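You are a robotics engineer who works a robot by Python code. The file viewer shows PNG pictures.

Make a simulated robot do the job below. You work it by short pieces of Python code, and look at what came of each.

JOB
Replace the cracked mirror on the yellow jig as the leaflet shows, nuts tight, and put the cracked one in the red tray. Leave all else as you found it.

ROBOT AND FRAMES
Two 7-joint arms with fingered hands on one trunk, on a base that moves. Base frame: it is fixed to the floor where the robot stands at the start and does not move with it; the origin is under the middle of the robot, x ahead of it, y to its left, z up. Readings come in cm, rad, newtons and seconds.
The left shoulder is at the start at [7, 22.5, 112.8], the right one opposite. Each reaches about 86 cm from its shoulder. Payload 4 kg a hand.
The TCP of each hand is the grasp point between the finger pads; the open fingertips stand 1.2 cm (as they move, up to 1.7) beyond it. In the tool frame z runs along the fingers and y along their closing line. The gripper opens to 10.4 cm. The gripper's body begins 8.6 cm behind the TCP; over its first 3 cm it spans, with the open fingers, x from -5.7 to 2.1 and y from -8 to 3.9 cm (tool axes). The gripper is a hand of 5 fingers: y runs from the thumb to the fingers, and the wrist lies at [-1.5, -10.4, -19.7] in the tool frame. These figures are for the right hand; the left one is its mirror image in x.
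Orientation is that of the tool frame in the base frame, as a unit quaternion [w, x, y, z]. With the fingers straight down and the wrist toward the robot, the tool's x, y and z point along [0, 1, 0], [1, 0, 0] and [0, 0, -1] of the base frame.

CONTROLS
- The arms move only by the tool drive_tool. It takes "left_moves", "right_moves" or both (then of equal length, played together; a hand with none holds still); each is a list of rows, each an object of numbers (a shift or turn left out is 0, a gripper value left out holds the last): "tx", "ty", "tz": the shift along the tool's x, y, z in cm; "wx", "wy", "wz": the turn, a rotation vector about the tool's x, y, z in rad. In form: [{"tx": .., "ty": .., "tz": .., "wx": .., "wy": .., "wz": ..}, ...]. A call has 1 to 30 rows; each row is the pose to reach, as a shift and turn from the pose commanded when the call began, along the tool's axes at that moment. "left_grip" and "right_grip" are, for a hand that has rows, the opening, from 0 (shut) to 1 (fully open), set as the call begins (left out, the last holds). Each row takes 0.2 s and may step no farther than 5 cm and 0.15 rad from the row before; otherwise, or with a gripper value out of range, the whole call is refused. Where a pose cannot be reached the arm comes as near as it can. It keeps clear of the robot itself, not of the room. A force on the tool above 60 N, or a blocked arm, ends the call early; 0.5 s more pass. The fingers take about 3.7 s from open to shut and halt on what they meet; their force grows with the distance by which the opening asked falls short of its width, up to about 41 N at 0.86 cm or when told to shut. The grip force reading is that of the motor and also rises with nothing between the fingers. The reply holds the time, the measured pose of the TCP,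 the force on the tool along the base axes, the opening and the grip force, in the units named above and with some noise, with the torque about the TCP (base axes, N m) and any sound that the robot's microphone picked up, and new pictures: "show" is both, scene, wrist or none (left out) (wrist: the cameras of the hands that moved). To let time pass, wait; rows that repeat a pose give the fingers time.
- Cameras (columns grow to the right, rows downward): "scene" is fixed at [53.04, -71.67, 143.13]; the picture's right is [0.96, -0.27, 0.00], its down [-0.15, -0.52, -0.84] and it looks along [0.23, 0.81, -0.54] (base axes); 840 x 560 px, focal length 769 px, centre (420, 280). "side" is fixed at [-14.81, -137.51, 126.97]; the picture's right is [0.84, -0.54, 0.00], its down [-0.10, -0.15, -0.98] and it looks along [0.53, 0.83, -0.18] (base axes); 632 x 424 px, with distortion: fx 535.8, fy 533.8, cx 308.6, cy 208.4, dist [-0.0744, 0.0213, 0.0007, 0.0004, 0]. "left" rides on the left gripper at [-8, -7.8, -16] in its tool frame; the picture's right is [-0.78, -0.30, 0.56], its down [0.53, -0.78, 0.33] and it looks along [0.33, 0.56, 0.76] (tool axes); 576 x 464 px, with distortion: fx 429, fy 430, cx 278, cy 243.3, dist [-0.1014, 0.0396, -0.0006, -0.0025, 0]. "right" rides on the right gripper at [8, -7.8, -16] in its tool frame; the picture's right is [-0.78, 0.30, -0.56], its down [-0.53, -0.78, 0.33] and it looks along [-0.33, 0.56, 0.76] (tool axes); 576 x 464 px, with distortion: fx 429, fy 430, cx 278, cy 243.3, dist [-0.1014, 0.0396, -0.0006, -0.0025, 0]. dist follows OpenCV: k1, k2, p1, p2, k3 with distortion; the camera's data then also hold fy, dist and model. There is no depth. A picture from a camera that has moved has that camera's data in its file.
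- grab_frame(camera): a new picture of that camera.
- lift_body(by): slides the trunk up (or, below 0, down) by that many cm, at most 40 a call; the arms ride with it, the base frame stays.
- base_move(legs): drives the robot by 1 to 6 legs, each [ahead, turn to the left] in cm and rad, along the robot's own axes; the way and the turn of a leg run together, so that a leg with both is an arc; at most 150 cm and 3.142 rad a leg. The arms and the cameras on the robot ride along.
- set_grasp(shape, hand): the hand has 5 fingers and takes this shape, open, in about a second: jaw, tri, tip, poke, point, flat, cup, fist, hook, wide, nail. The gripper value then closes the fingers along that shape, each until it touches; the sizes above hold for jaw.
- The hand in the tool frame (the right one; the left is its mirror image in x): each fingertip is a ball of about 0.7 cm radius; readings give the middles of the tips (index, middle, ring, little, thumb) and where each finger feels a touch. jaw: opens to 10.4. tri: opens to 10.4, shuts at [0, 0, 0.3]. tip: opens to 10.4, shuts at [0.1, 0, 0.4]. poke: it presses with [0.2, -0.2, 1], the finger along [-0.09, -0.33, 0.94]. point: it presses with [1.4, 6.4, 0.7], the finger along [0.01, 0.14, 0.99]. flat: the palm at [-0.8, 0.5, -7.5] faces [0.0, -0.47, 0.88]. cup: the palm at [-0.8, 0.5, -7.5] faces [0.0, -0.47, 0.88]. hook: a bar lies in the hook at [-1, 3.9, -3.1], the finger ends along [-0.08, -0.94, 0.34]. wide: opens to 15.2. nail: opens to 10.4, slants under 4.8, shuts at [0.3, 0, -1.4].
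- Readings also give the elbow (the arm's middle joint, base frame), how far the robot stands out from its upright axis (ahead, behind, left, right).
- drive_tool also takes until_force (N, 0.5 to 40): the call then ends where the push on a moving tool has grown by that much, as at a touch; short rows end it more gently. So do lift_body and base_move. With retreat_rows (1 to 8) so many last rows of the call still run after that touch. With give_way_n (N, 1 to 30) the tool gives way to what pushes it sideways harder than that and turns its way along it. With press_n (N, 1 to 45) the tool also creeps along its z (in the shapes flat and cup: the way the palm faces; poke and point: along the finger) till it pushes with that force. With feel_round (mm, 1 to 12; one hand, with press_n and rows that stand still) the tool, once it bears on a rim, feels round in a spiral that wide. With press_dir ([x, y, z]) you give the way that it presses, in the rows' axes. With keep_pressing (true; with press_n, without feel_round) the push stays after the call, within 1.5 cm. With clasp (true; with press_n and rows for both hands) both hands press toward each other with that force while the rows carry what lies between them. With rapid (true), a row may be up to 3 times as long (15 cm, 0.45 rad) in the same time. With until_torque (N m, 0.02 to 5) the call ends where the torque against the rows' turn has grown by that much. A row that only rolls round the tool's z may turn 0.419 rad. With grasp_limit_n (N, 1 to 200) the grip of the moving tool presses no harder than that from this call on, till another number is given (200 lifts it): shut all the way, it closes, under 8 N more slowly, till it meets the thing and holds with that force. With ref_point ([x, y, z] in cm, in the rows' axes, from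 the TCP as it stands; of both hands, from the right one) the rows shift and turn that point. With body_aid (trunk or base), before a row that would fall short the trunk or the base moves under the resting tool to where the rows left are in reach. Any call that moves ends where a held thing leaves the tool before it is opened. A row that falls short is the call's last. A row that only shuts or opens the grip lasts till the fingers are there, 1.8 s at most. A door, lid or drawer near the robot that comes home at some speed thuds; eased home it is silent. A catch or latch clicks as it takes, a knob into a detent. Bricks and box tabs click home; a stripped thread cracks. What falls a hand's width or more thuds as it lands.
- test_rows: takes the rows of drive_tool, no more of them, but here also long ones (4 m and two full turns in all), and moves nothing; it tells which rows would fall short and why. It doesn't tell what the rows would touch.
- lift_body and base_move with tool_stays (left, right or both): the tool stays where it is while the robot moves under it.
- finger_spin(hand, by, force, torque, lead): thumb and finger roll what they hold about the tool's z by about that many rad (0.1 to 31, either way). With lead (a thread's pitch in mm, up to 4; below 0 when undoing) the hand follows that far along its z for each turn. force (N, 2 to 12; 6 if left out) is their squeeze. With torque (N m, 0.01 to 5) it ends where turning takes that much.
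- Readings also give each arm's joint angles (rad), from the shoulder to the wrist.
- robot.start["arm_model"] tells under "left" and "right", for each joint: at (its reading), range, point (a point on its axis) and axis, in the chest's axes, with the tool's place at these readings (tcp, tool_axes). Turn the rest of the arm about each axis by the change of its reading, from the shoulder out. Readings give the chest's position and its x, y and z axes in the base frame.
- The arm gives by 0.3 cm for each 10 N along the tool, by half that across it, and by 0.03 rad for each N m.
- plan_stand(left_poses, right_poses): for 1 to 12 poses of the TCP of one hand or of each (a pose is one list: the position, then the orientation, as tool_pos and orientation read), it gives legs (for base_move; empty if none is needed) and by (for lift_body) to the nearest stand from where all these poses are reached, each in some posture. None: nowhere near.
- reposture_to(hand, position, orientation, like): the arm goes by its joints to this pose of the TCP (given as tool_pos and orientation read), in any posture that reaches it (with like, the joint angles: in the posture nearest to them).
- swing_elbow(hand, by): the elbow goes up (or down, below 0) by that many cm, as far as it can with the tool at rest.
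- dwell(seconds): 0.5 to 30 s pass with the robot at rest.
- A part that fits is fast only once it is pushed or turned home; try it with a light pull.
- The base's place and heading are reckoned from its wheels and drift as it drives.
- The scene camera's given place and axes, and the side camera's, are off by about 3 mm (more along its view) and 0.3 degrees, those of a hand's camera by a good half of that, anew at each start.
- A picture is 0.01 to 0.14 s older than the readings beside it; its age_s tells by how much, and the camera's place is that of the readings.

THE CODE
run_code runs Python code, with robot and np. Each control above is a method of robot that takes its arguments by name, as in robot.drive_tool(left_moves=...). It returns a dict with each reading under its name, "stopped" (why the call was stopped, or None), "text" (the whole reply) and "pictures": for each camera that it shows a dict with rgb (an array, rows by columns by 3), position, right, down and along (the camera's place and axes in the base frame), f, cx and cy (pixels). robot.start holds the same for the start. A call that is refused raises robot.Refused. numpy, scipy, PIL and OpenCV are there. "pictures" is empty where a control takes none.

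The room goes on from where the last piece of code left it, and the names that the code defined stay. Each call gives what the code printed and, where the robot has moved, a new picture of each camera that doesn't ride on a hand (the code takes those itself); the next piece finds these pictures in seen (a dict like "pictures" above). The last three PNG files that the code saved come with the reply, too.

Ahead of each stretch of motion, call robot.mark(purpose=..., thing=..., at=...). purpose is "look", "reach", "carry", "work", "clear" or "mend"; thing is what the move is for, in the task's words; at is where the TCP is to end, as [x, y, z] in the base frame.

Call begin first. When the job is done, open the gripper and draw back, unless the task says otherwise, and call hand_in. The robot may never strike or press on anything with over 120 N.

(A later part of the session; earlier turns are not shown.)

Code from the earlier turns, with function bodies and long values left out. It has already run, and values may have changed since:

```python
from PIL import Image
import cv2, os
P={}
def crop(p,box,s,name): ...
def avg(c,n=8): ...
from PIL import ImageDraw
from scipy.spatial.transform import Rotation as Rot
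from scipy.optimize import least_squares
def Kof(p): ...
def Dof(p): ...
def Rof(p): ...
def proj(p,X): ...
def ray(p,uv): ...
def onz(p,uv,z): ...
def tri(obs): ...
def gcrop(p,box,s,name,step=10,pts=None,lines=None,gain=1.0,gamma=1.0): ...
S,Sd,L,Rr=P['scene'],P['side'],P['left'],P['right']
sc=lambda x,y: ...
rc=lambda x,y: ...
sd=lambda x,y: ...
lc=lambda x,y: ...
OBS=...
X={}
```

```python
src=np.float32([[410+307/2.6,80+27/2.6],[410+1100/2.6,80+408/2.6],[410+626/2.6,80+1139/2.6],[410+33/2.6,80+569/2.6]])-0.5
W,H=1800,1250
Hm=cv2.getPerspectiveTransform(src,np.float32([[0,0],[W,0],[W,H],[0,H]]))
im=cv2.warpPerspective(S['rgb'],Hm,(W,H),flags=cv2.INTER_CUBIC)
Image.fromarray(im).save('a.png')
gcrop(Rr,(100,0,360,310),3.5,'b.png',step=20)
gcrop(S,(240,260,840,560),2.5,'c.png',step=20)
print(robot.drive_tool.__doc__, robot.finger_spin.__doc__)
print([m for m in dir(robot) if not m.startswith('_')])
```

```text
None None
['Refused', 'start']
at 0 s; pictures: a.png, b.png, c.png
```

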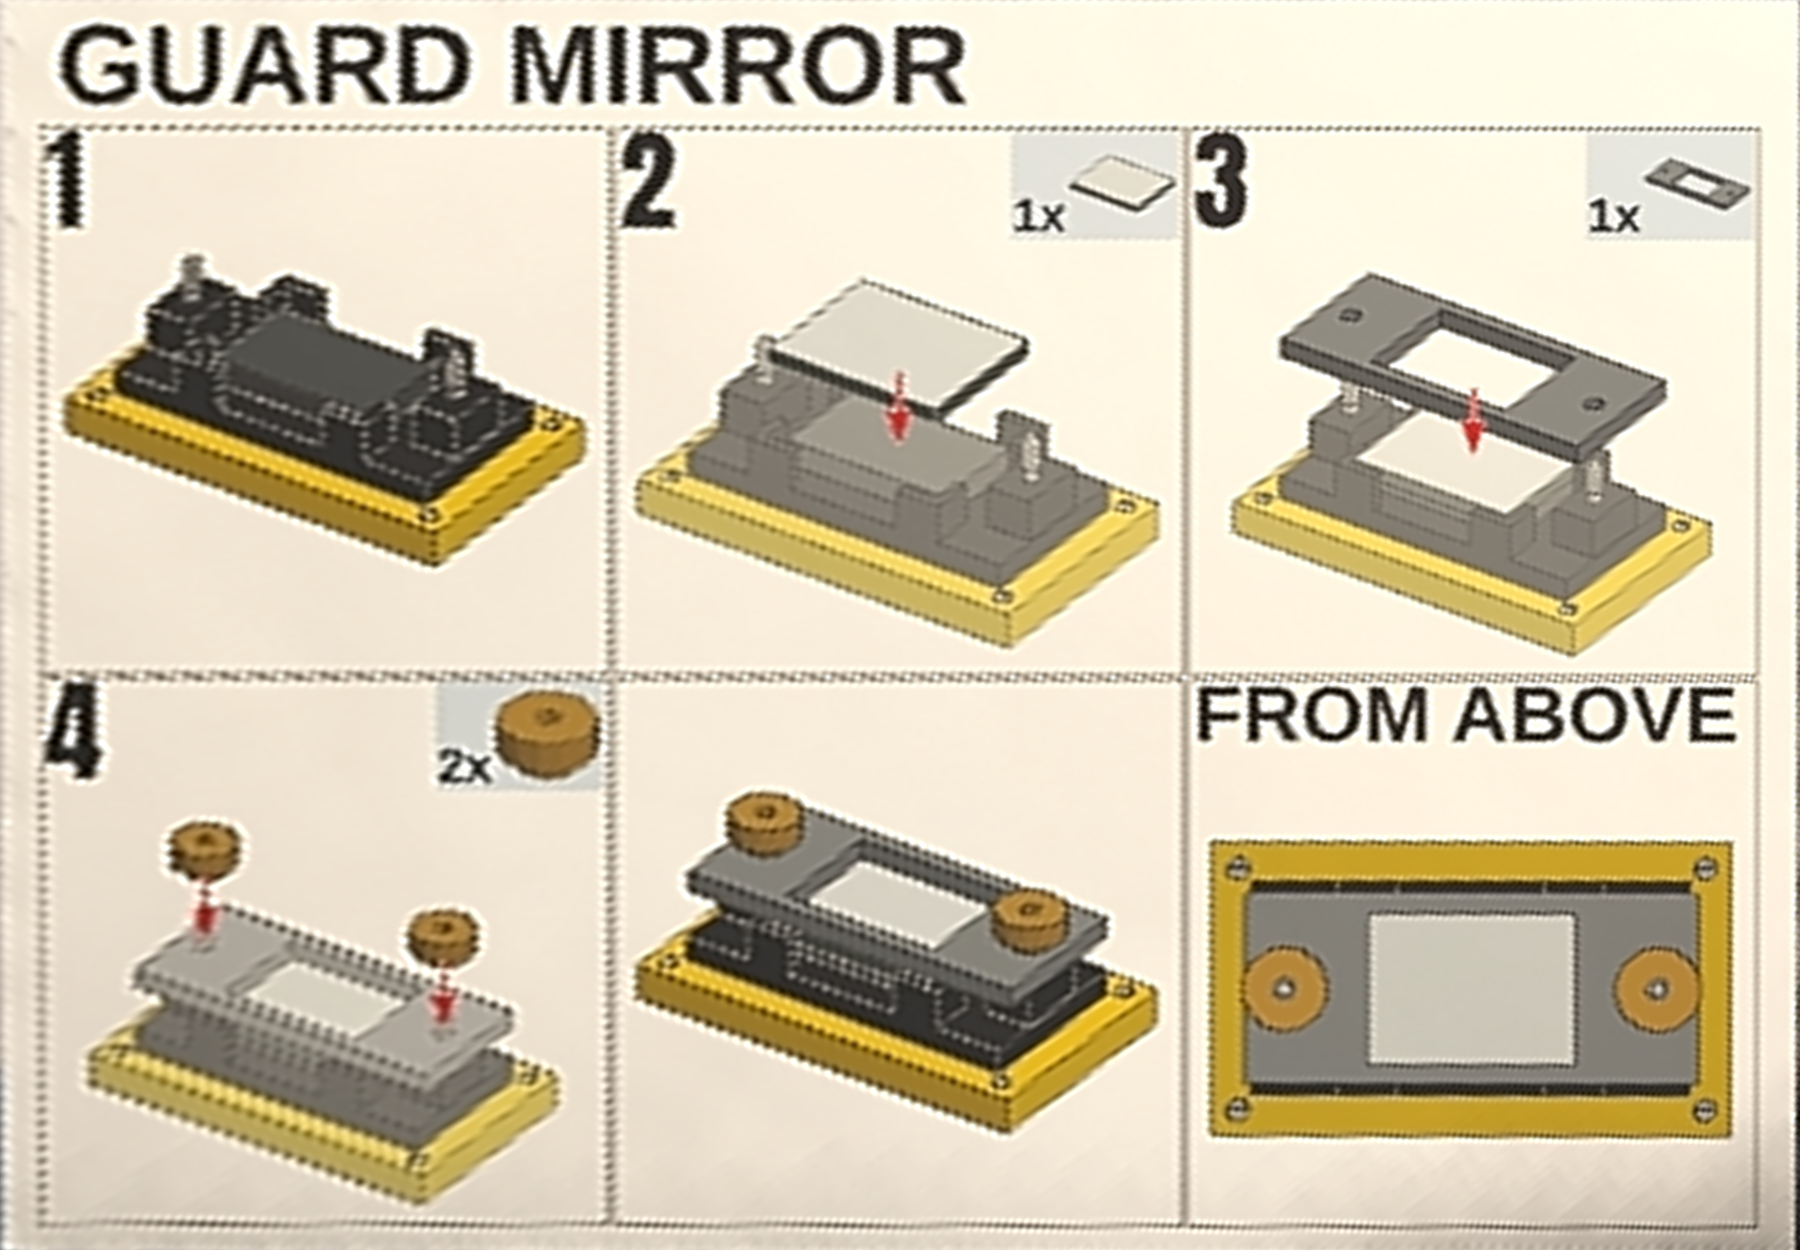

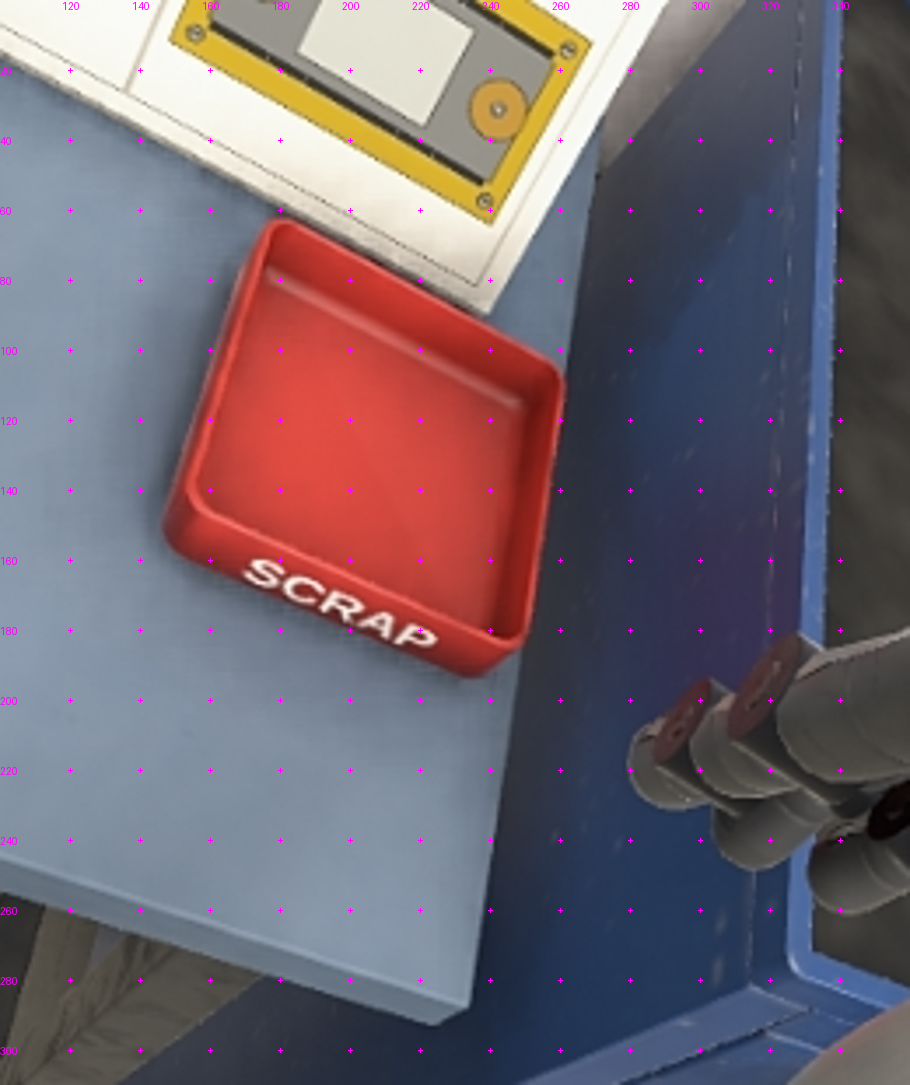

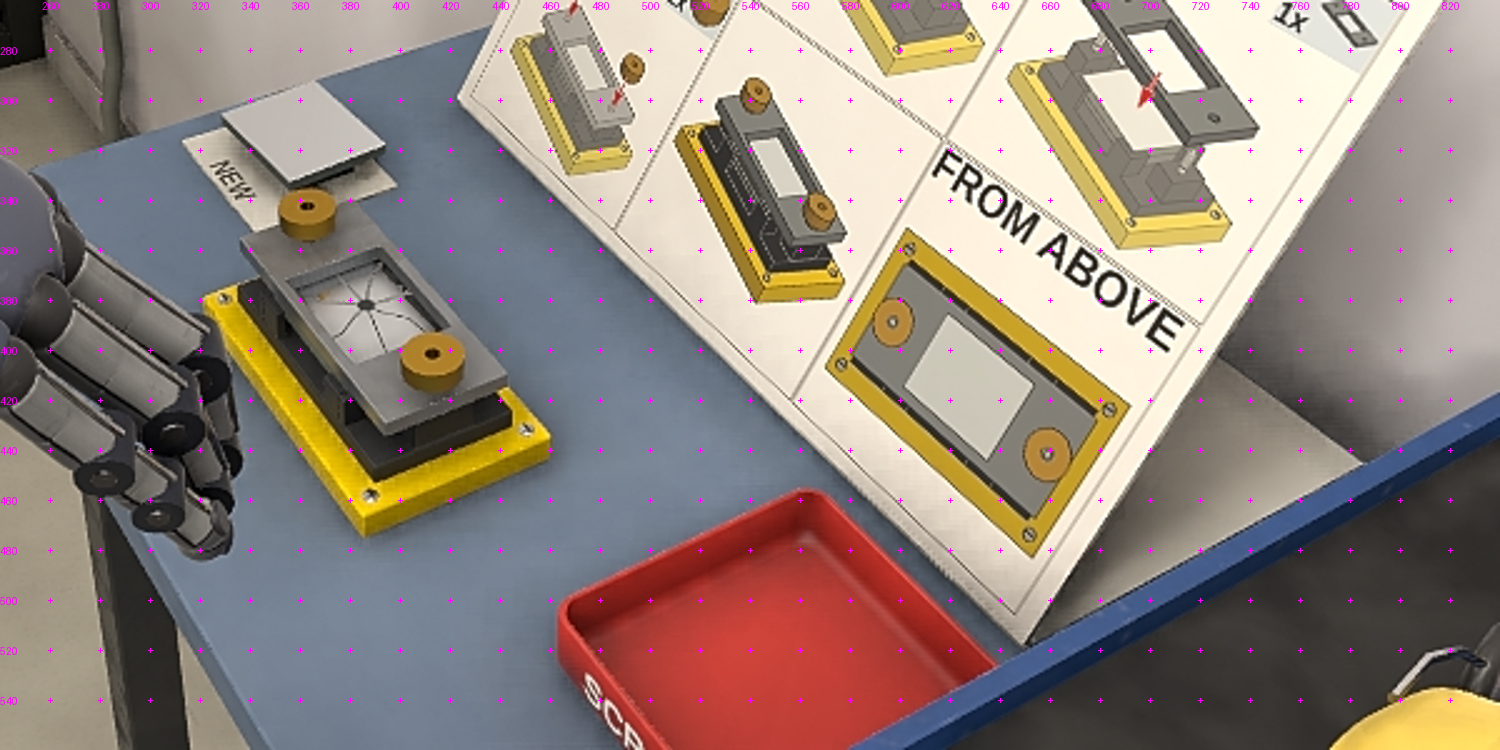

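```python
def pert(p,d):
    q=dict(p); R=Rot.from_rotvec(d[3:6]).as_matrix(); M=Rof(p)@R.T
    q['position']=np.array(p['position'])+d[:3]; q['right'],q['down'],q['along']=M; return q
# jig frame: a = short axis (away from the robot), b = long axis (to the left)
names=['cx','cy','yaw','zt','zy','zf','zn','ya','yb','sa','sb','fa','fb','wa','wb','nb','mx','my','myaw','mz','ma','mb']
x0=[66.7,-10,0.25,84.7,85.9,89.3,91,4.4,7.9,3.7,7.1,2.85,6.8,2.25,3.1,5.6,67.4,7.7,0.32,86.1,2.85,3.5]
def J(g,a,b,z):
    c,s=np.cos(g['yaw']),np.sin(g['yaw']); return np.array([g['cx']+a*c-b*s,g['cy']+a*s+b*c,z])
def Mn(g,a,b,z):
    c,s=np.cos(g['myaw']),np.sin(g['myaw']); return np.array([g['mx']+a*c-b*s,g['my']+a*s+b*c,z])
def model(g):
    m={'nutR':J(g,0,-g['nb'],g['zn']),'nutL':J(g,0,g['nb'],g['zn'])}
    for n,sa in (('N',-1),('F',1)):
        for l,sb in (('R',-1),('L',1)):
            k=n+l
            m['screw'+k]=J(g,sa*g['sa'],sb*g['sb'],g['zy']+0.05)
            m['y'+k+'top']=J(g,sa*g['ya'],sb*g['yb'],g['zy']); m['y'+k+'bot']=J(g,sa*g['ya'],sb*g['yb'],g['zt'])
            m['fr'+k]=J(g,sa*g['fa'],sb*g['fb'],g['zf']); m['win'+k]=J(g,sa*g['wa'],sb*g['wb'],g['zf'])
            m['m'+k]=Mn(g,sa*g['ma'],sb*g['mb'],g['mz'])
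    return m
for c in P: P[c]['cam']=c
OB=[]
for k,o in OBS.items():
    for p,uv in o:
        kk=k
        if p is L and k in('screwNL','yNLtop','frNL'): kk=k.replace('NL','FL')
        OB.append((kk,p,uv))
OB+= [('winFL',S,sc(524,442)),('winNL',S,sc(291,522)),('frFL',S,sc(463,332)),('yFRbot',S,sc(930,946))]
free=['cardNL','cardFR','leafL']
cams=['scene','side','left','right']
def unpack(x):
    g=dict(zip(names,x)); n=len(names); D={c:x[n+6*i:n+6*i+6] for i,c in enumerate(cams)}
    m=model(g)
    for i,k in enumerate(free): m[k]=np.r_[x[n+24+2*i:n+26+2*i],g['zt']+0.03]
    return g,D,m
def res(x):
    g,D,m=unpack(x); r=[]
    for k,p,uv in OB: r+=list((proj(pert(p,D[p['cam']]),m[k])[0]-uv)/0.4)
    for c in cams:
        s=1 if c in('scene','side') else 0.6
        r+=list(D[c][:3]/(0.3*s))+list(D[c][3:]/(0.005*s))
    return np.array(r)
sol=least_squares(res,np.r_[x0,np.zeros(24),np.concatenate([X[k][:2] for k in free])])
g,D,m=unpack(sol.x); sdv=np.sqrt(np.diag(np.linalg.inv(sol.jac.T@sol.jac)))
for i,k in enumerate(names): print(k,round(g[k],3),round(sdv[i],3))
print(D, np.sqrt(np.mean(sol.fun**2))); print(m['nutR'],m['nutL'])
S2,R2,L2,Sd2=pert(S,D['scene']),pert(Rr,D['right']),pert(L,D['left']),pert(Sd,D['side'])
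zt=g['zt']
r2=lambda x,y:(100+x/3.5,y/3.5); s2=lambda x,y:(240+x/2.5,260+y/2.5)
print('tray FL',tri([(S2,s2(810,490)),(R2,r2(277,222))]),'NL',tri([(S2,s2(562,605)),(R2,r2(190,505))]))
for n,uv in dict(FR=r2(563,372),NR=r2(520,643)).items(): print(n,onz(R2,uv,87.2))
print('table NR',onz(R2,r2(469,1005),zt),onz(R2,r2(0,860),zt),'NL',onz(L2,(571,388),zt),onz(S2,s2(30,168),zt),'FL',onz(L2,lc(12,484),zt))
print('leaf R',onz(R2,r2(487,316),zt),onz(S2,s2(1026,645),zt),'L',m['leafL'])
print('leaf top',tri([(S2,src[0]+.5),(Sd2,(329,156))]),tri([(S2,src[1]+.5),(Sd2,(437,164))]))
print('cab corner',tri([(R2,r2(790,972)),(Sd2,(215+1068/7,210+230/7))]))
```

```text
cx 66.56 0.168
cy -9.806 0.15
yaw 0.256 0.003
zt 84.725 0.234
zy 85.926 0.224
zf 89.367 0.211
zn 90.85 0.209
ya 4.468 0.024
yb 7.795 0.035
sa 3.722 0.025
sb 7.027 0.035
fa 2.863 0.021
fb 6.777 0.033
wa 2.308 0.021
wb 3.139 0.026
nb 5.604 0.034
mx 67.251 0.183
my 7.538 0.182
myaw 0.324 0.004
mz 86.493 0.231
ma 2.817 0.021
mb 3.494 0.023
{'scene': array([-0.092,  0.043,  0.373, -0.002,  0.001,  0.002]), 'side': array([ 0.016, -0.058, -0.048, -0.005,  0.001, -0.001]), 'left': array([ 0.132, -0.117,  0.028, -0.001, -0.001, -0.   ]), 'right': array([-0.105,  0.122, -0.145,  0.001,  0.002,  0.001])} 0.7552702551406004
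[ 67.977 -15.229  90.85 ] [65.143 -4.384 90.85 ]
tray FL (array([ 81.271, -23.188,  87.326]), [[-0.0, 0.1], [0.0, -0.1]]) NL (array([ 69.883, -26.111,  87.313]), [[-0.8, 1.2], [0.3, -1.5]])
FR [ 84.387 -33.836  87.2  ]
NR [ 72.884 -36.786  87.2  ]
table NR [ 62.243 -40.91   84.725] [ 58.529 -27.326  84.725] NL [49.054  9.211 84.725] [53.566 10.43  84.725] FL [93.26  20.995 84.725]
leaf R [ 87.066 -30.768  84.725] [ 87.128 -30.492  84.725] L [76.289 10.305 84.755]
leaf top (array([ 90.652,  13.597, 111.294]), [[0.1, 0.1], [-0.3, -0.2]]) (array([101.186, -27.181, 111.42 ]), [[-0.3, -0.1], [1.0, 0.0]])
cab corner (array([ 61.514, -44.041,  96.562]), [[0.1, -0.1], [-0.3, 0.2]])
at 0 s; pictures: none, as the robot has not moved
```

```python
from scipy.interpolate import CubicSpline
from scipy.spatial.transform import Slerp
def q2R(q): return Rot.from_quat([q[1],q[2],q[3],q[0]]).as_matrix()
def R2q(R): q=Rot.from_matrix(R).as_quat(); return [q[3],q[0],q[1],q[2]]
R0=np.array([[0,1,0],[1,0,0],[0,0,-1.]]).T
def Rz(y): return Rot.from_rotvec([0,0,y]).as_matrix()
def Rdown(y): return Rz(y)@R0
last=robot.start
r=robot.grab_frame(camera='right'); print(r.keys()); print(r['text'])
def pose(h,r=None):
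    r=r or last; return np.array(r[h+'_tool_pos'],float),q2R(r[h+'_orientation'])
CMD={h:pose(h) for h in('left','right')}
def row(p0,Ra,p,Rb):
    t=Ra.T@(np.array(p)-p0); w=Rot.from_matrix(Ra.T@Rb).as_rotvec()
    return dict(tx=float(t[0]),ty=float(t[1]),tz=float(t[2]),wx=float(w[0]),wy=float(w[1]),wz=float(w[2]))
def path(p0,pts,rad=3.0):
    W=[np.array(p0,float)]+[np.array(p,float) for p in pts]; out=[W[0]]
    for i in range(1,len(W)-1):
        a,b,c=W[i-1],W[i],W[i+1]; la,lc_=np.linalg.norm(b-a),np.linalg.norm(c-b)
        s=b+(a-b)/la*min(rad,la*0.5); e=b+(c-b)/lc_*min(rad,lc_*0.5)
        for t in np.linspace(0,1,15): out.append((1-t)**2*s+2*t*(1-t)*b+t*t*e)
    out.append(W[-1]); return np.array(out)
def rows_to(h,pts,R=None,step=2.2,rad=3.0,nmin=2,turn=(0,1)):
    p0,Ra=CMD[h]; R=Ra if R is None else R
    Q=path(p0,pts,rad); s=np.r_[0,np.cumsum(np.linalg.norm(np.diff(Q,axis=0),axis=1)+1e-9)]
    w=Rot.from_matrix(Ra.T@R).as_rotvec()
    n=int(min(30,max(nmin,np.ceil(s[-1]/step),np.ceil(np.linalg.norm(w)/0.08/(turn[1]-turn[0])))))
    rows=[]
    for t in np.linspace(0,1,n+1)[1:]:
        u=t*t*(3-2*t); p=np.array([np.interp(u*s[-1],s,Q[:,k]) for k in range(3)])
        v=np.clip((u-turn[0])/(turn[1]-turn[0]),0,1)
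        rows.append(row(p0,Ra,p,Ra@Rot.from_rotvec(w*v).as_matrix()))
    return rows,(Q[-1],R)
def toJ(p):
    d=np.array(p)[:2]-[g['cx'],g['cy']]; c,s=np.cos(g['yaw']),np.sin(g['yaw']); return np.array([d[0]*c+d[1]*s,-d[0]*s+d[1]*c,p[2]])
def rep(h,r,full=False):
    global last; last=r
    if full: print(r['text']); return
    o='left' if h=='right' else 'right'
    for l in r['text'].split('\n'):
        if not l.startswith((o+'_','trunk travel','robot x','stands out','chest axes')): print(l)
    p,R=pose(h); print(' jig-frame',toJ(p),'rot err',Rot.from_matrix(R@Rdown(g['yaw']).T).as_rotvec().round(4),'stopped',r['stopped'])
def go(h,pts,R=None,grip=None,step=2.2,rad=3.0,nmin=2,turn=(0,1),**kw):
    rows,end=rows_to(h,pts,R,step,rad,nmin,turn)
    a={h+'_moves':rows}
    if grip is not None: a[h+'_grip']=float(grip)
    r=robot.drive_tool(**a,**kw); rep(h,r)
    CMD[h]=end if (not r['stopped'] and 'press_n' not in kw and 'give_way_n' not in kw) else (pose(h)[0],end[1])
    return r
def mark(purpose,thing,at): robot.mark(purpose=purpose,thing=thing,at=[float(round(v,2)) for v in at])
RJ=Rdown(g['yaw'])
tp=[J(g,0,-5.6,97),J(g,0,-5.6,90.7),J(g,-7.5,-12,86),J(g,0,5.6,90.7),J(g,0,0,88.5),J(g,5,-22,86),Mn(g,0,0,95),Mn(g,0,0,86.5)]
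print(robot.test_rows(right_moves=[row(*CMD['right'],p,RJ) for p in tp])['text'])
tp=[J(g,0,0,97),J(g,0,0,89),J(g,0,0,95),J(g,-8,38,100)]
print(robot.test_rows(left_moves=[row(*CMD['left'],p,RJ) for p in tp])['text'])
```

```text
dict_keys(['stopped', 'text', 'taken', 'pictures'])
taken
right hand would fall short: row 1, 2, 3, 4, 5, 6, 7, 8 (row 1: joint 1, 2 at its end (1 is at the shoulder); short by 1.0 cm and 0.0 rad; another posture of the arm reaches the last pose; with body_aid the robot looks for a place from which the rows are in reach)
right fingertips at the last pose, as now bent (base frame): [[72.8, 9.5, 86.1], [73.3, 7.9, 86.0], [73.7, 6.2, 86.4], [73.9, 4.7, 88.3], [61.6, 6.0, 86.2]]
every row is in reach
left fingertips at the last pose, as now bent (base frame): [[55.0, 25.7, 99.7], [54.7, 27.3, 99.5], [54.4, 29.0, 99.9], [53.7, 30.4, 101.8], [43.6, 23.3, 99.8]]
at 0 s; pictures: scene, side
```

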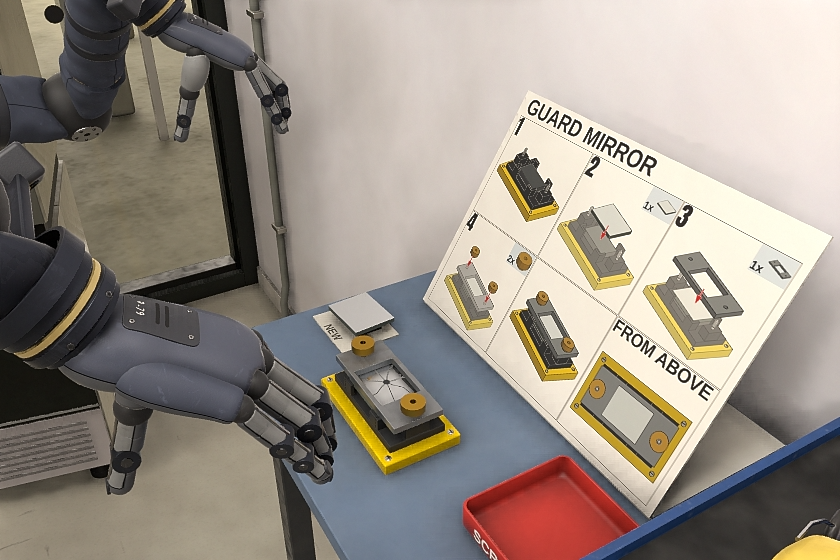

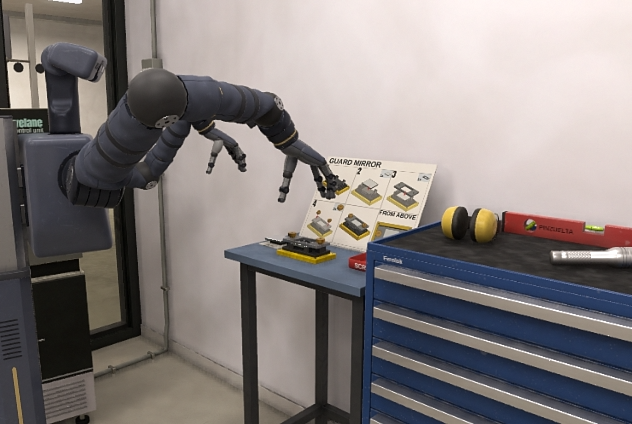

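```python
AM=robot.start['arm_model']
def fk(h,q,chest=None):
    M=AM[h]; R=np.eye(3); t=np.zeros(3); pts=[]
    for i in range(7):
        ax=np.array(M['axis'][i]); ax=ax/np.linalg.norm(ax); p=np.array(M['point'][i])
        pts.append(R@p+t)
        Ri=Rot.from_rotvec(ax*(q[i]-M['at'][i])).as_matrix()
        t=R@(p-Ri@p)+t; R=R@Ri
    c=np.array(last['chest position']) if chest is None else np.array(chest)
    return R@np.array(M['tcp'])+t+c, R@np.array(M['tool_axes']).T, np.array(pts)+c
def ik(h,p,R,q0,w=0.01,chest=None,qref=None):
    rg=np.array(AM[h]['range']); qref=q0 if qref is None else qref
    def f(q):
        a,b,_=fk(h,q,chest); return np.r_[a-p,30*Rot.from_matrix(b@R.T).as_rotvec(),w*(q-qref)]
    s=least_squares(f,np.clip(q0,rg[:,0]+1e-3,rg[:,1]-1e-3),bounds=(rg[:,0],rg[:,1]),max_nfev=60)
    return s.x,np.linalg.norm(s.fun[:6]),np.min(np.minimum(s.x-rg[:,0],rg[:,1]-s.x))
rng=np.random.default_rng(0); rg=np.array(AM['right']['range']); out=[]
for i in range(50):
    q,e,mg=ik('right',J(g,0,-5.6,91),RJ,rng.uniform(rg[:,0],rg[:,1]))
    if e<0.05: out.append((mg,q,fk('right',q)[2][3]))
for o in sorted(out,key=lambda o:-o[0]): print(round(o[0],2),o[1],o[2])
```

```text
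0.85 [ 1.33   0.591 -1.25   1.412  1.012 -1.159  0.562] [ 34.869 -39.359 106.628]
0.82 [ 1.3    0.582 -1.2    1.412  0.987 -1.183  0.545] [ 34.822 -39.126 105.84 ]
0.81 [ 1.647  0.609 -1.757  1.412  1.255 -0.906  0.699] [ 35.218 -39.804 114.587]
0.72 [ 1.172  0.525 -0.981  1.412  0.869 -1.287  0.463] [ 34.591 -37.657 102.414]
0.6 [ 1.763  0.581 -1.945  1.412 -1.793  0.804 -2.405] [ 35.293 -39.107 117.543]
0.59 [ 1.024  0.406 -0.694  1.412  0.688 -1.42   0.325] [ 34.212 -34.405  98.089]
0.57 [ 1.676  0.604 -1.804  1.412 -1.864  0.881 -2.432] [ 35.239 -39.678 115.319]
0.55 [ 0.983  0.356 -0.601  1.412  0.62  -1.46   0.272] [ 34.07  -32.977  96.8  ]
0.49 [ 1.842  0.55  -2.079  1.412  1.42  -0.727  0.757] [ 35.328 -38.294 119.641]
0.45 [ 0.897  0.194 -0.352  1.412  0.414 -1.556  0.104] [ 33.656 -28.232  93.966]
0.41 [ 1.311  0.586 -1.22   1.412 -2.145  1.173 -2.589] [ 34.84  -39.223 106.147]
0.32 [ 1.933  0.497 -2.242  1.412  1.52  -0.627  0.773] [ 35.342 -36.895 122.181]
0.26 [ 1.965  0.473 -2.304  1.412 -1.578  0.587 -2.366] [ 35.338 -36.237 123.129]
0.22 [ 1.057  0.44  -0.764  1.412 -2.406  1.388 -2.779] [ 34.31  -35.346  99.094]
0.05 [ 2.067  0.369 -2.518  1.412 -1.39   0.439 -2.392] [ 35.282 -33.341 126.244]
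0.0 [ 2.087  0.341 -2.566  1.412  1.807 -0.405  0.731] [ 35.26  -32.56  126.881]
0.0 [ 0.919 -0.401  0.429  1.412  2.809  1.583  2.612] [ 32.601 -10.408  95.628]
at 0 s; pictures: none, as the robot has not moved
```

```python
q0=np.array(last['right_joint angles']); hov=J(g,0,-5.6,99)
for like in ([1.3,0.58,-1.2,1.41,0.99,-1.18,0.55],[1.65,0.6,-1.75,1.41,1.25,-0.9,0.7]):
    q1,e,mg=ik('right',hov,RJ,np.array(like)); print(q1,e,mg)
    for t in np.linspace(0,1,9):
        p,R,pts=fk('right',q0+(q1-q0)*t); print('  ',p,R[:,2],pts[3],pts[5])
    q=q1
    for p in [J(g,0,-5.6,90.7),J(g,-7.5,-12,86),J(g,0,5.6,90.7),J(g,0,0,88.5),J(g,5,-22,86),Mn(g,0,0,95),Mn(g,0,0,86.5)]:
        q,e,mg=ik('right',p,RJ,q); print('   w',q,round(e,3),round(mg,2),fk('right',q)[2][3])
```

```text
[ 1.42   0.562 -1.136  1.396  1.062 -1.325  0.507] 6.819000935662612e-05 0.6816406946544722
   [ 50.064 -35.188 107.658] [ 0.001 -0.    -1.   ] [ 12.006 -50.873 129.1  ] [ 39.595 -36.695 127.363]
   [ 50.079 -42.575 107.085] [ 0.062  0.086 -0.994] [  8.862 -53.686 123.734] [ 38.321 -44.098 126.048]
   [ 50.368 -46.781 104.013] [ 0.091  0.182 -0.979] [  8.073 -55.241 117.554] [ 38.115 -49.122 122.576]
   [ 51.966 -47.278  99.763] [ 0.088  0.275 -0.958] [  9.769 -55.468 111.56 ] [ 39.814 -51.103 118.144]
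   [ 55.007 -44.211  95.901] [ 0.054  0.342 -0.938] [ 13.669 -54.364 106.719] [ 43.463 -49.772 114.231]
   [ 58.886 -38.323  93.634] [ 0.001  0.361 -0.933] [ 19.139 -51.984 103.808] [ 48.324 -45.279 112.079]
   [ 62.721 -30.745  93.489] [-0.047  0.312 -0.949] [ 25.292 -48.443 103.283] [ 53.179 -38.15  112.311]
   [ 65.832 -22.702  95.387] [-0.057  0.189 -0.98 ] [ 31.145 -43.907 105.215] [ 56.775 -29.186 114.781]
   [ 67.976 -15.225  99.   ] [-0.  0. -1.] [ 35.777 -38.578 109.283] [ 58.25  -19.314 118.719]
   w [ 1.283  0.578 -1.182  1.411  0.974 -1.187  0.54 ] 0.0 0.82 [ 34.768 -39.026 105.398]
   w [ 1.127  0.861 -1.161  1.653  0.982 -1.082  0.531] 0.0 0.86 [ 28.099 -46.38  103.687]
   w [ 1.379  0.406 -1.358  1.459  0.919 -1.224  0.823] 0.0 0.78 [ 37.676 -33.789 107.279]
   w [ 1.338  0.511 -1.353  1.443  0.945 -1.137  0.724] 0.0 0.87 [ 36.12  -36.978 106.367]
   w [ 1.315  0.491 -1.142  0.685  1.277 -0.944 -0.139] 0.0 0.65 [ 36.279 -36.497 106.034]
   w [ 1.487  0.039 -1.356  1.092  0.939 -1.259  0.815] 0.0 0.44 [ 40.054 -21.89  110.477]
   w [ 1.36   0.038 -1.424  1.069  0.846 -1.134  0.86 ] 0.0 0.44 [ 39.462 -21.83  106.161]
[ 1.764  0.607 -1.696  1.396  1.371 -1.036  0.622] 1.4699945489274755e-06 0.8700562577063524
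   [ 50.064 -35.188 107.658] [ 0.001 -0.    -1.   ] [ 12.006 -50.873 129.1  ] [ 39.595 -36.695 127.363]
   [ 49.841 -42.488 106.519] [ 0.061  0.137 -0.989] [  8.404 -53.669 123.846] [ 38.121 -44.749 125.432]
   [ 50.268 -45.774 102.838] [ 0.094  0.281 -0.955] [  7.607 -55.229 117.705] [ 37.997 -49.752 121.108]
   [ 52.328 -44.698  98.355] [ 0.088  0.407 -0.909] [  9.71  -55.486 111.987] [ 40.182 -50.997 116.047]
   [ 55.743 -39.889  94.828] [ 0.041  0.487 -0.872] [ 14.231 -54.448 107.915] [ 44.427 -48.467 112.107]
   [ 59.508 -32.773  93.208] [-0.029  0.496 -0.868] [ 20.213 -52.194 106.37 ] [ 49.537 -42.813 110.527]
   [ 62.77  -25.199  93.513] [-0.086  0.416 -0.905] [ 26.434 -48.863 107.732] [ 54.066 -35.182 111.534]
   [ 65.423 -18.941  95.404] [-0.085  0.246 -0.966] [ 31.652 -44.638 111.822] [ 57.034 -26.931 114.534]
   [ 67.976 -15.225  99.   ] [ 0.  0. -1.] [ 34.842 -39.728 117.973] [ 58.249 -19.315 118.719]
   w [ 1.636  0.609 -1.75   1.411  1.246 -0.906  0.7  ] 0.0 0.82 [ 35.229 -39.813 114.301]
   w [ 1.579  0.888 -1.798  1.652  1.141 -0.813  0.715] 0.0 0.77 [ 29.414 -46.915 112.528]
   w [ 1.63   0.412 -1.733  1.459  1.119 -1.015  0.966] 0.0 0.81 [ 38.07  -33.954 114.334]
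   w [ 1.594  0.515 -1.749  1.443  1.131 -0.933  0.864] 0.0 0.82 [ 36.763 -37.094 113.15 ]
   w [ 1.443  0.517 -1.54   0.685  1.597 -0.822 -0.118] 0.0 0.65 [ 36.52  -37.122 109.089]
   w [ 1.654  0.051 -1.65   1.092  1.185 -1.104  0.908] 0.0 0.45 [ 40.038 -22.224 115.388]
   w [ 1.525  0.038 -1.723  1.069  1.076 -0.99   0.975] 0.0 0.44 [ 40.084 -21.818 110.988]
at 0 s; pictures: none, as the robot has not moved
```

```python
print('muff',tri([(R2,(427,131)),(Sd2,(457,222))]))
box=np.array([[x,y,z] for x in(-5.8,2.4) for y in(-6.8,7.4) for z in(-12.9,1.1)])
def clr(p,R):
    Q=np.array([toJ(p+R@b) for b in box]); d=np.maximum(np.c_[-15.5-Q[:,0],Q[:,1]+31.8,Q[:,2]-96.8],0); return np.linalg.norm(d,axis=1).min()
for e in [(0,-5.6,104),(-3,-5.6,104),(-5,-5.6,105),(-3,-5.6,107),(-8,-5.6,106)]:
  for like in ([1.3,0.58,-1.2,1.41,0.99,-1.18,0.55],[1.5,0.6,-1.5,1.41,1.15,-1.05,0.63]):
    q1,er,mg=ik('right',J(g,*e),RJ,np.array(like)); F=[fk('right',q0+(q1-q0)*t) for t in np.linspace(0,1,21)]
    print(e,q1,round(mg,2),'clr',round(min(clr(f[0],f[1]) for f in F),1),'zmin',round(min(f[0][2] for f in F),1),'ymin',round(min(f[0][1] for f in F),1),F[-1][2][3])
```

```text
muff (array([ 84.829, -49.863,  99.912]), [[0.1, -0.0], [-0.1, 0.1]])
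(0, -5.6, 104) [ 1.477  0.523 -1.057  1.353  1.074 -1.43   0.464] 0.58 clr 0.0 zmin 96.1 ymin -47.8 [ 36.504 -37.512 111.027]
(0, -5.6, 104) [ 1.659  0.581 -1.37   1.353  1.268 -1.268  0.534] 0.74 clr 0.0 zmin 96.1 ymin -46.9 [ 35.593 -39.014 115.736]
(-3, -5.6, 104) [ 1.466  0.605 -1.064  1.501  1.099 -1.456  0.532] 0.55 clr 0.0 zmin 97.0 ymin -46.5 [ 35.17  -39.865 110.824]
(-3, -5.6, 104) [ 1.655  0.662 -1.361  1.501  1.261 -1.297  0.599] 0.71 clr 0.0 zmin 97.2 ymin -45.8 [ 34.183 -41.279 115.5  ]
(-5, -5.6, 105) [ 1.475  0.648 -1.054  1.581  1.122 -1.491  0.566] 0.52 clr 0.0 zmin 98.1 ymin -45.7 [ 34.408 -41.075 111.158]
(-5, -5.6, 105) [ 1.664  0.706 -1.34   1.581  1.27  -1.334  0.629] 0.67 clr 0.0 zmin 98.3 ymin -45.2 [ 33.293 -42.473 115.717]
(-3, -5.6, 107) [ 1.506  0.576 -1.022  1.464  1.11  -1.516  0.507] 0.49 clr 0.0 zmin 98.6 ymin -46.7 [ 35.688 -39.093 111.992]
(-3, -5.6, 107) [ 1.688  0.64  -1.318  1.464  1.284 -1.356  0.57 ] 0.65 clr 0.0 zmin 98.6 ymin -46.0 [ 34.457 -40.692 116.54 ]
(-8, -5.6, 106) [ 1.471  0.708 -1.023  1.697  1.15  -1.541  0.612] 0.47 clr 0.6 zmin 99.4 ymin -44.7 [ 33.232 -42.706 111.225]
(-8, -5.6, 106) [ 1.689  0.775 -1.336  1.697  1.295 -1.368  0.676] 0.64 clr 0.4 zmin 99.7 ymin -44.2 [ 31.789 -44.237 116.215]
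at 0 s; pictures: none, as the robot has not moved
```

```python
for e in [(52,-28,108),(54,-24,108),(56,-22,108),(54,-20,108),(57,-18,109)]:
  for like in ([1.3,0.9,-1.0,1.8,1.2,-1.5,0.65],[1.5,0.9,-1.3,1.8,1.3,-1.3,0.7]):
    q1,er,mg=ik('right',np.array(e,float),Rdown(0.15),np.array(like)); F=[fk('right',q0+(q1-q0)*t) for t in np.linspace(0,1,21)]
    print(e,q1,round(mg,2),'clr',round(min(clr(f[0],f[1]) for f in F),1),'zmin',round(min(f[0][2] for f in F),1),'ymin',round(min(f[0][1] for f in F),1),F[-1][2][3])
```

```text
(52, -28, 108) [ 1.42   1.072 -0.88   1.967  1.302 -1.61   0.636] 0.4 clr 6.1 zmin 103.9 ymin -43.1 [ 24.229 -50.775 111.483]
(52, -28, 108) [ 1.662  1.137 -1.189  1.967  1.382 -1.48   0.667] 0.53 clr 6.0 zmin 103.8 ymin -43.3 [ 22.513 -51.697 114.959]
(54, -24, 108) [ 1.446  0.934 -0.915  1.921  1.231 -1.646  0.699] 0.36 clr 4.3 zmin 102.6 ymin -43.2 [ 27.958 -48.138 111.406]
(54, -24, 108) [ 1.655  1.002 -1.192  1.921  1.324 -1.507  0.741] 0.5 clr 4.5 zmin 102.7 ymin -43.2 [ 26.283 -49.347 115.171]
(56, -22, 108) [ 1.455  0.847 -0.932  1.853  1.183 -1.653  0.701] 0.35 clr 3.0 zmin 101.8 ymin -43.7 [ 30.122 -46.204 111.331]
(56, -22, 108) [ 1.664  0.919 -1.215  1.853  1.294 -1.503  0.753] 0.5 clr 3.0 zmin 102.0 ymin -43.6 [ 28.431 -47.638 115.489]
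(54, -20, 108) [ 1.474  0.838 -0.951  1.931  1.194 -1.681  0.791] 0.33 clr 4.0 zmin 101.8 ymin -42.8 [ 30.376 -45.974 111.703]
(54, -20, 108) [ 1.671  0.906 -1.211  1.931  1.292 -1.537  0.84 ] 0.47 clr 4.4 zmin 102.0 ymin -42.7 [ 28.742 -47.348 115.686]
(57, -18, 109) [ 1.511  0.732 -0.977  1.801  1.154 -1.681  0.76 ] 0.33 clr 2.1 zmin 101.3 ymin -43.8 [ 32.751 -43.37  112.392]
(57, -18, 109) [ 1.68   0.795 -1.211  1.801  1.263 -1.546  0.811] 0.46 clr 2.4 zmin 101.6 ymin -43.5 [ 31.295 -44.795 116.164]
at 0 s; pictures: none, as the robot has not moved
```

```python
mark('reach','right nut',J(g,0,-5.6,90.7))
r=robot.set_grasp(shape='tip',hand='right'); rep('right',r)
r=robot.reposture_to(hand='right',position=[54,-24,108],orientation=[float(v) for v in R2q(Rdown(0.15))],like=[1.655,1.002,-1.192,1.921,1.324,-1.507,0.741]); rep('right',r)
CMD['right']=(np.array([54,-24,108.]),Rdown(0.15))
tp=[J(g,0,-5.6,97),J(g,0,-5.6,90.7),J(g,-7.5,-12,86),J(g,0,5.6,90.7),J(g,0,0,88.5),J(g,5,-22,86),Mn(g,0,0,95),Mn(g,0,0,86.5)]
t=robot.test_rows(right_moves=[row(*CMD['right'],p,RJ) for p in tp])['text']; print(t)
if not r['stopped'] and np.linalg.norm(pose('right')[0]-CMD['right'][0])<0.5 and 'row 1' not in t:
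    r=go('right',[J(g,-1,-5.6,99),J(g,0,-5.6,95)],RJ,grip=0.45,rad=5)
    A1=avg('right'); A1['cam']='right'
    gcrop(A1,(0,0,576,464),2,'a.png',step=20,pts=[v for k,v in m.items() if k[0] in 'nsyfw'])
```

```text
t: 0.9
right_tool_pos: [49.94, -35.08, 107.65]
right_orientation: [0.0, 0.707, 0.707, 0.001]
right_force: [0.0, 0.1, -0.8]
right_ft_torque: [0.0, -0.01, 0.0]
right_gripper_width: 10.3
right_grasp_force: 0.0
right_shape: tip
right_fingertips: [[0.19, 5.78, 0.36], [-0.95, -0.39, -4.17], [-2.49, -0.8, -4.93], [-3.71, -0.87, -5.58], [-0.03, -5.96, 0.11]]
right_joint angles: [-0.183, 2.089, 0.346, 1.986, 1.703, -0.942, 0.674]
right_elbow: [12.28, -50.73, 128.71]
chest position: [0.09, -0.05, 112.78]
 jig-frame [-22.471 -20.25  107.65 ] rot err [ 0.002 -0.001 -0.256] stopped None
t: 4.9
right_tool_pos: [54.03, -24.01, 108.02]
right_orientation: [0.0, 0.653, 0.758, 0.002]
right_force: [0.5, -0.6, -0.1]
right_ft_torque: [0.02, -0.01, -0.01]
right_gripper_width: 10.38
right_grasp_force: 0.0
right_shape: tip
right_fingertips: [[0.04, 5.85, 0.18], [-0.9, -0.42, -4.66], [-2.56, -0.67, -5.55], [-3.62, -0.84, -6.18], [-0.02, -5.96, 0.19]]
right_joint angles: [1.62, 0.995, -1.147, 1.922, 1.309, -1.524, 0.737]
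right_elbow: [26.32, -49.07, 114.6]
chest position: [0.1, -0.05, 112.76]
 jig-frame [-15.714 -10.574 108.02 ] rot err [ 0.003 -0.002 -0.107] stopped None
every row is in reach
right fingertips at the last pose, as now bent (base frame): [[72.8, 9.1, 86.3], [67.1, 6.6, 91.2], [67.2, 4.9, 92.0], [67.4, 3.8, 92.7], [61.5, 6.0, 86.3]]
t: 7.3
right_tool_pos: [68.04, -15.34, 95.04]
right_orientation: [-0.002, 0.609, 0.793, 0.001]
right_force: [0.2, -0.7, -0.7]
right_ft_torque: [0.02, 0.02, -0.01]
right_gripper_width: 4.57
right_grasp_force: 0.0
right_shape: tip
right_fingertips: [[-0.06, 3.03, 0.33], [-0.9, -0.42, -4.66], [-2.56, -0.67, -5.55], [-3.68, -0.8, -6.15], [0.01, -3.09, 0.27]]
right_joint angles: [1.429, 0.595, -1.283, 1.401, 1.096, -1.192, 0.552]
right_elbow: [35.45, -39.3, 109.52]
right joints allow a turn about the tool's z of: [1.92, -1.396]
chest position: [0.08, 0.05, 112.94]
 jig-frame [ 0.032 -5.728 95.04 ] rot err [0.004 0.002 0.005] stopped None
at 7 s; pictures: scene, side, a.png
```

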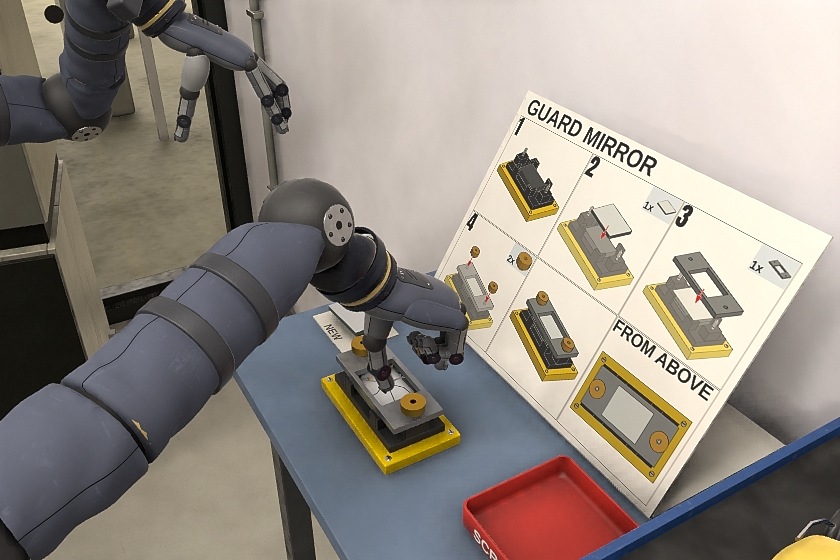

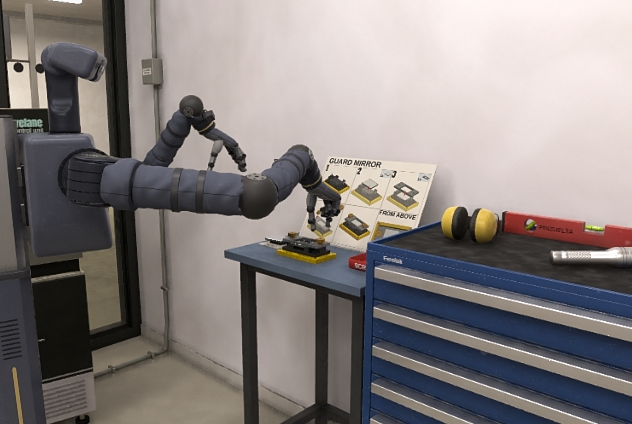

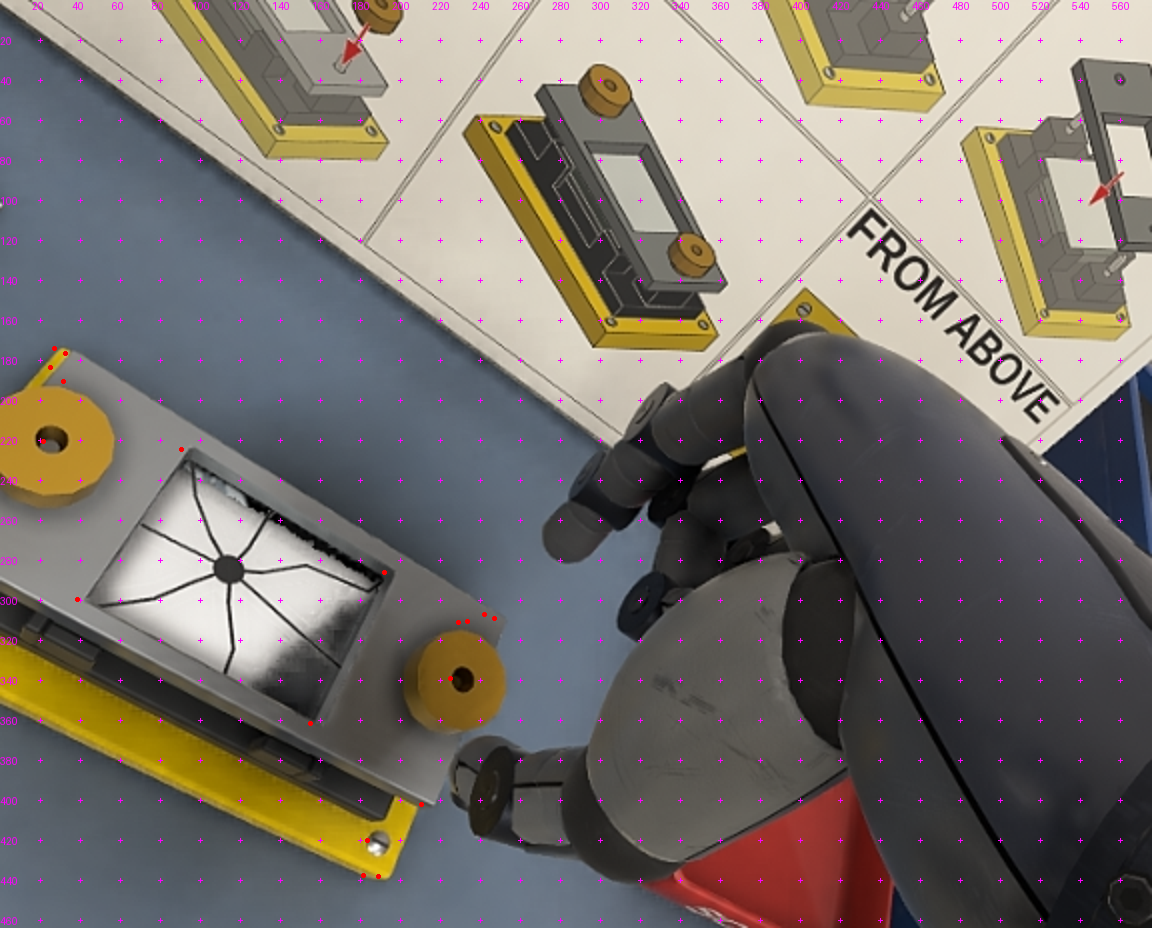

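```python
CAMT={'right':(np.array([8,-7.8,-16.]),None),'left':(np.array([-8,-7.8,-16.]),None)}
# nominal camera rotation in the tool frame, from the start readings
for h in CAMT:
    p,R=pose(h,robot.start); Rc=Rof(P[h])@R; CAMT[h]=(R.T@(P[h]['position']-p),Rc); print(h,CAMT[h])
p,R=pose('right'); print(R.T@(A1['position']-p),Rof(A1)@R)
for i in range(5):
    q=robot.grab_frame(camera='right')['pictures']['right']; print(q['position'],q['along'].round(5).tolist())
tips=[p+R@np.array(last['right_fingertips'][i]) for i in(0,4)]
gcrop(A1,(0,160,150,330),7,'a.png')
gcrop(A1,(140,240,320,450),6,'b.png',pts=tips,gamma=0.8)
S1=avg('scene'); S1['cam']='scene'
gcrop(pert(S1,D['scene']),(340,320,480,440),8,'c.png',pts=tips,gamma=0.8)
```

```text
right (array([  8.024,  -7.725, -15.92 ]), array([[-0.776,  0.296, -0.557],
       [-0.534, -0.778,  0.331],
       [-0.336,  0.554,  0.762]]))
left (array([ -7.945,  -7.72 , -15.893]), array([[-0.777, -0.296,  0.555],
       [ 0.534, -0.777,  0.333],
       [ 0.333,  0.555,  0.762]]))
[  8.121  -7.717 -16.038] [[-0.776  0.295 -0.557]
 [-0.534 -0.778  0.332]
 [-0.335  0.555  0.761]]
[ 58.52  -9.55 111.12] [0.6212, -0.1773, -0.7633]
[ 58.52  -9.55 111.12] [0.6212, -0.1773, -0.7633]
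[ 58.52  -9.55 111.12] [0.6212, -0.1773, -0.7633]
[ 58.52  -9.55 111.12] [0.6212, -0.1773, -0.7633]
[ 58.52  -9.55 111.12] [0.6212, -0.1773, -0.7633]
at 7 s; pictures: a.png, b.png, c.png
```

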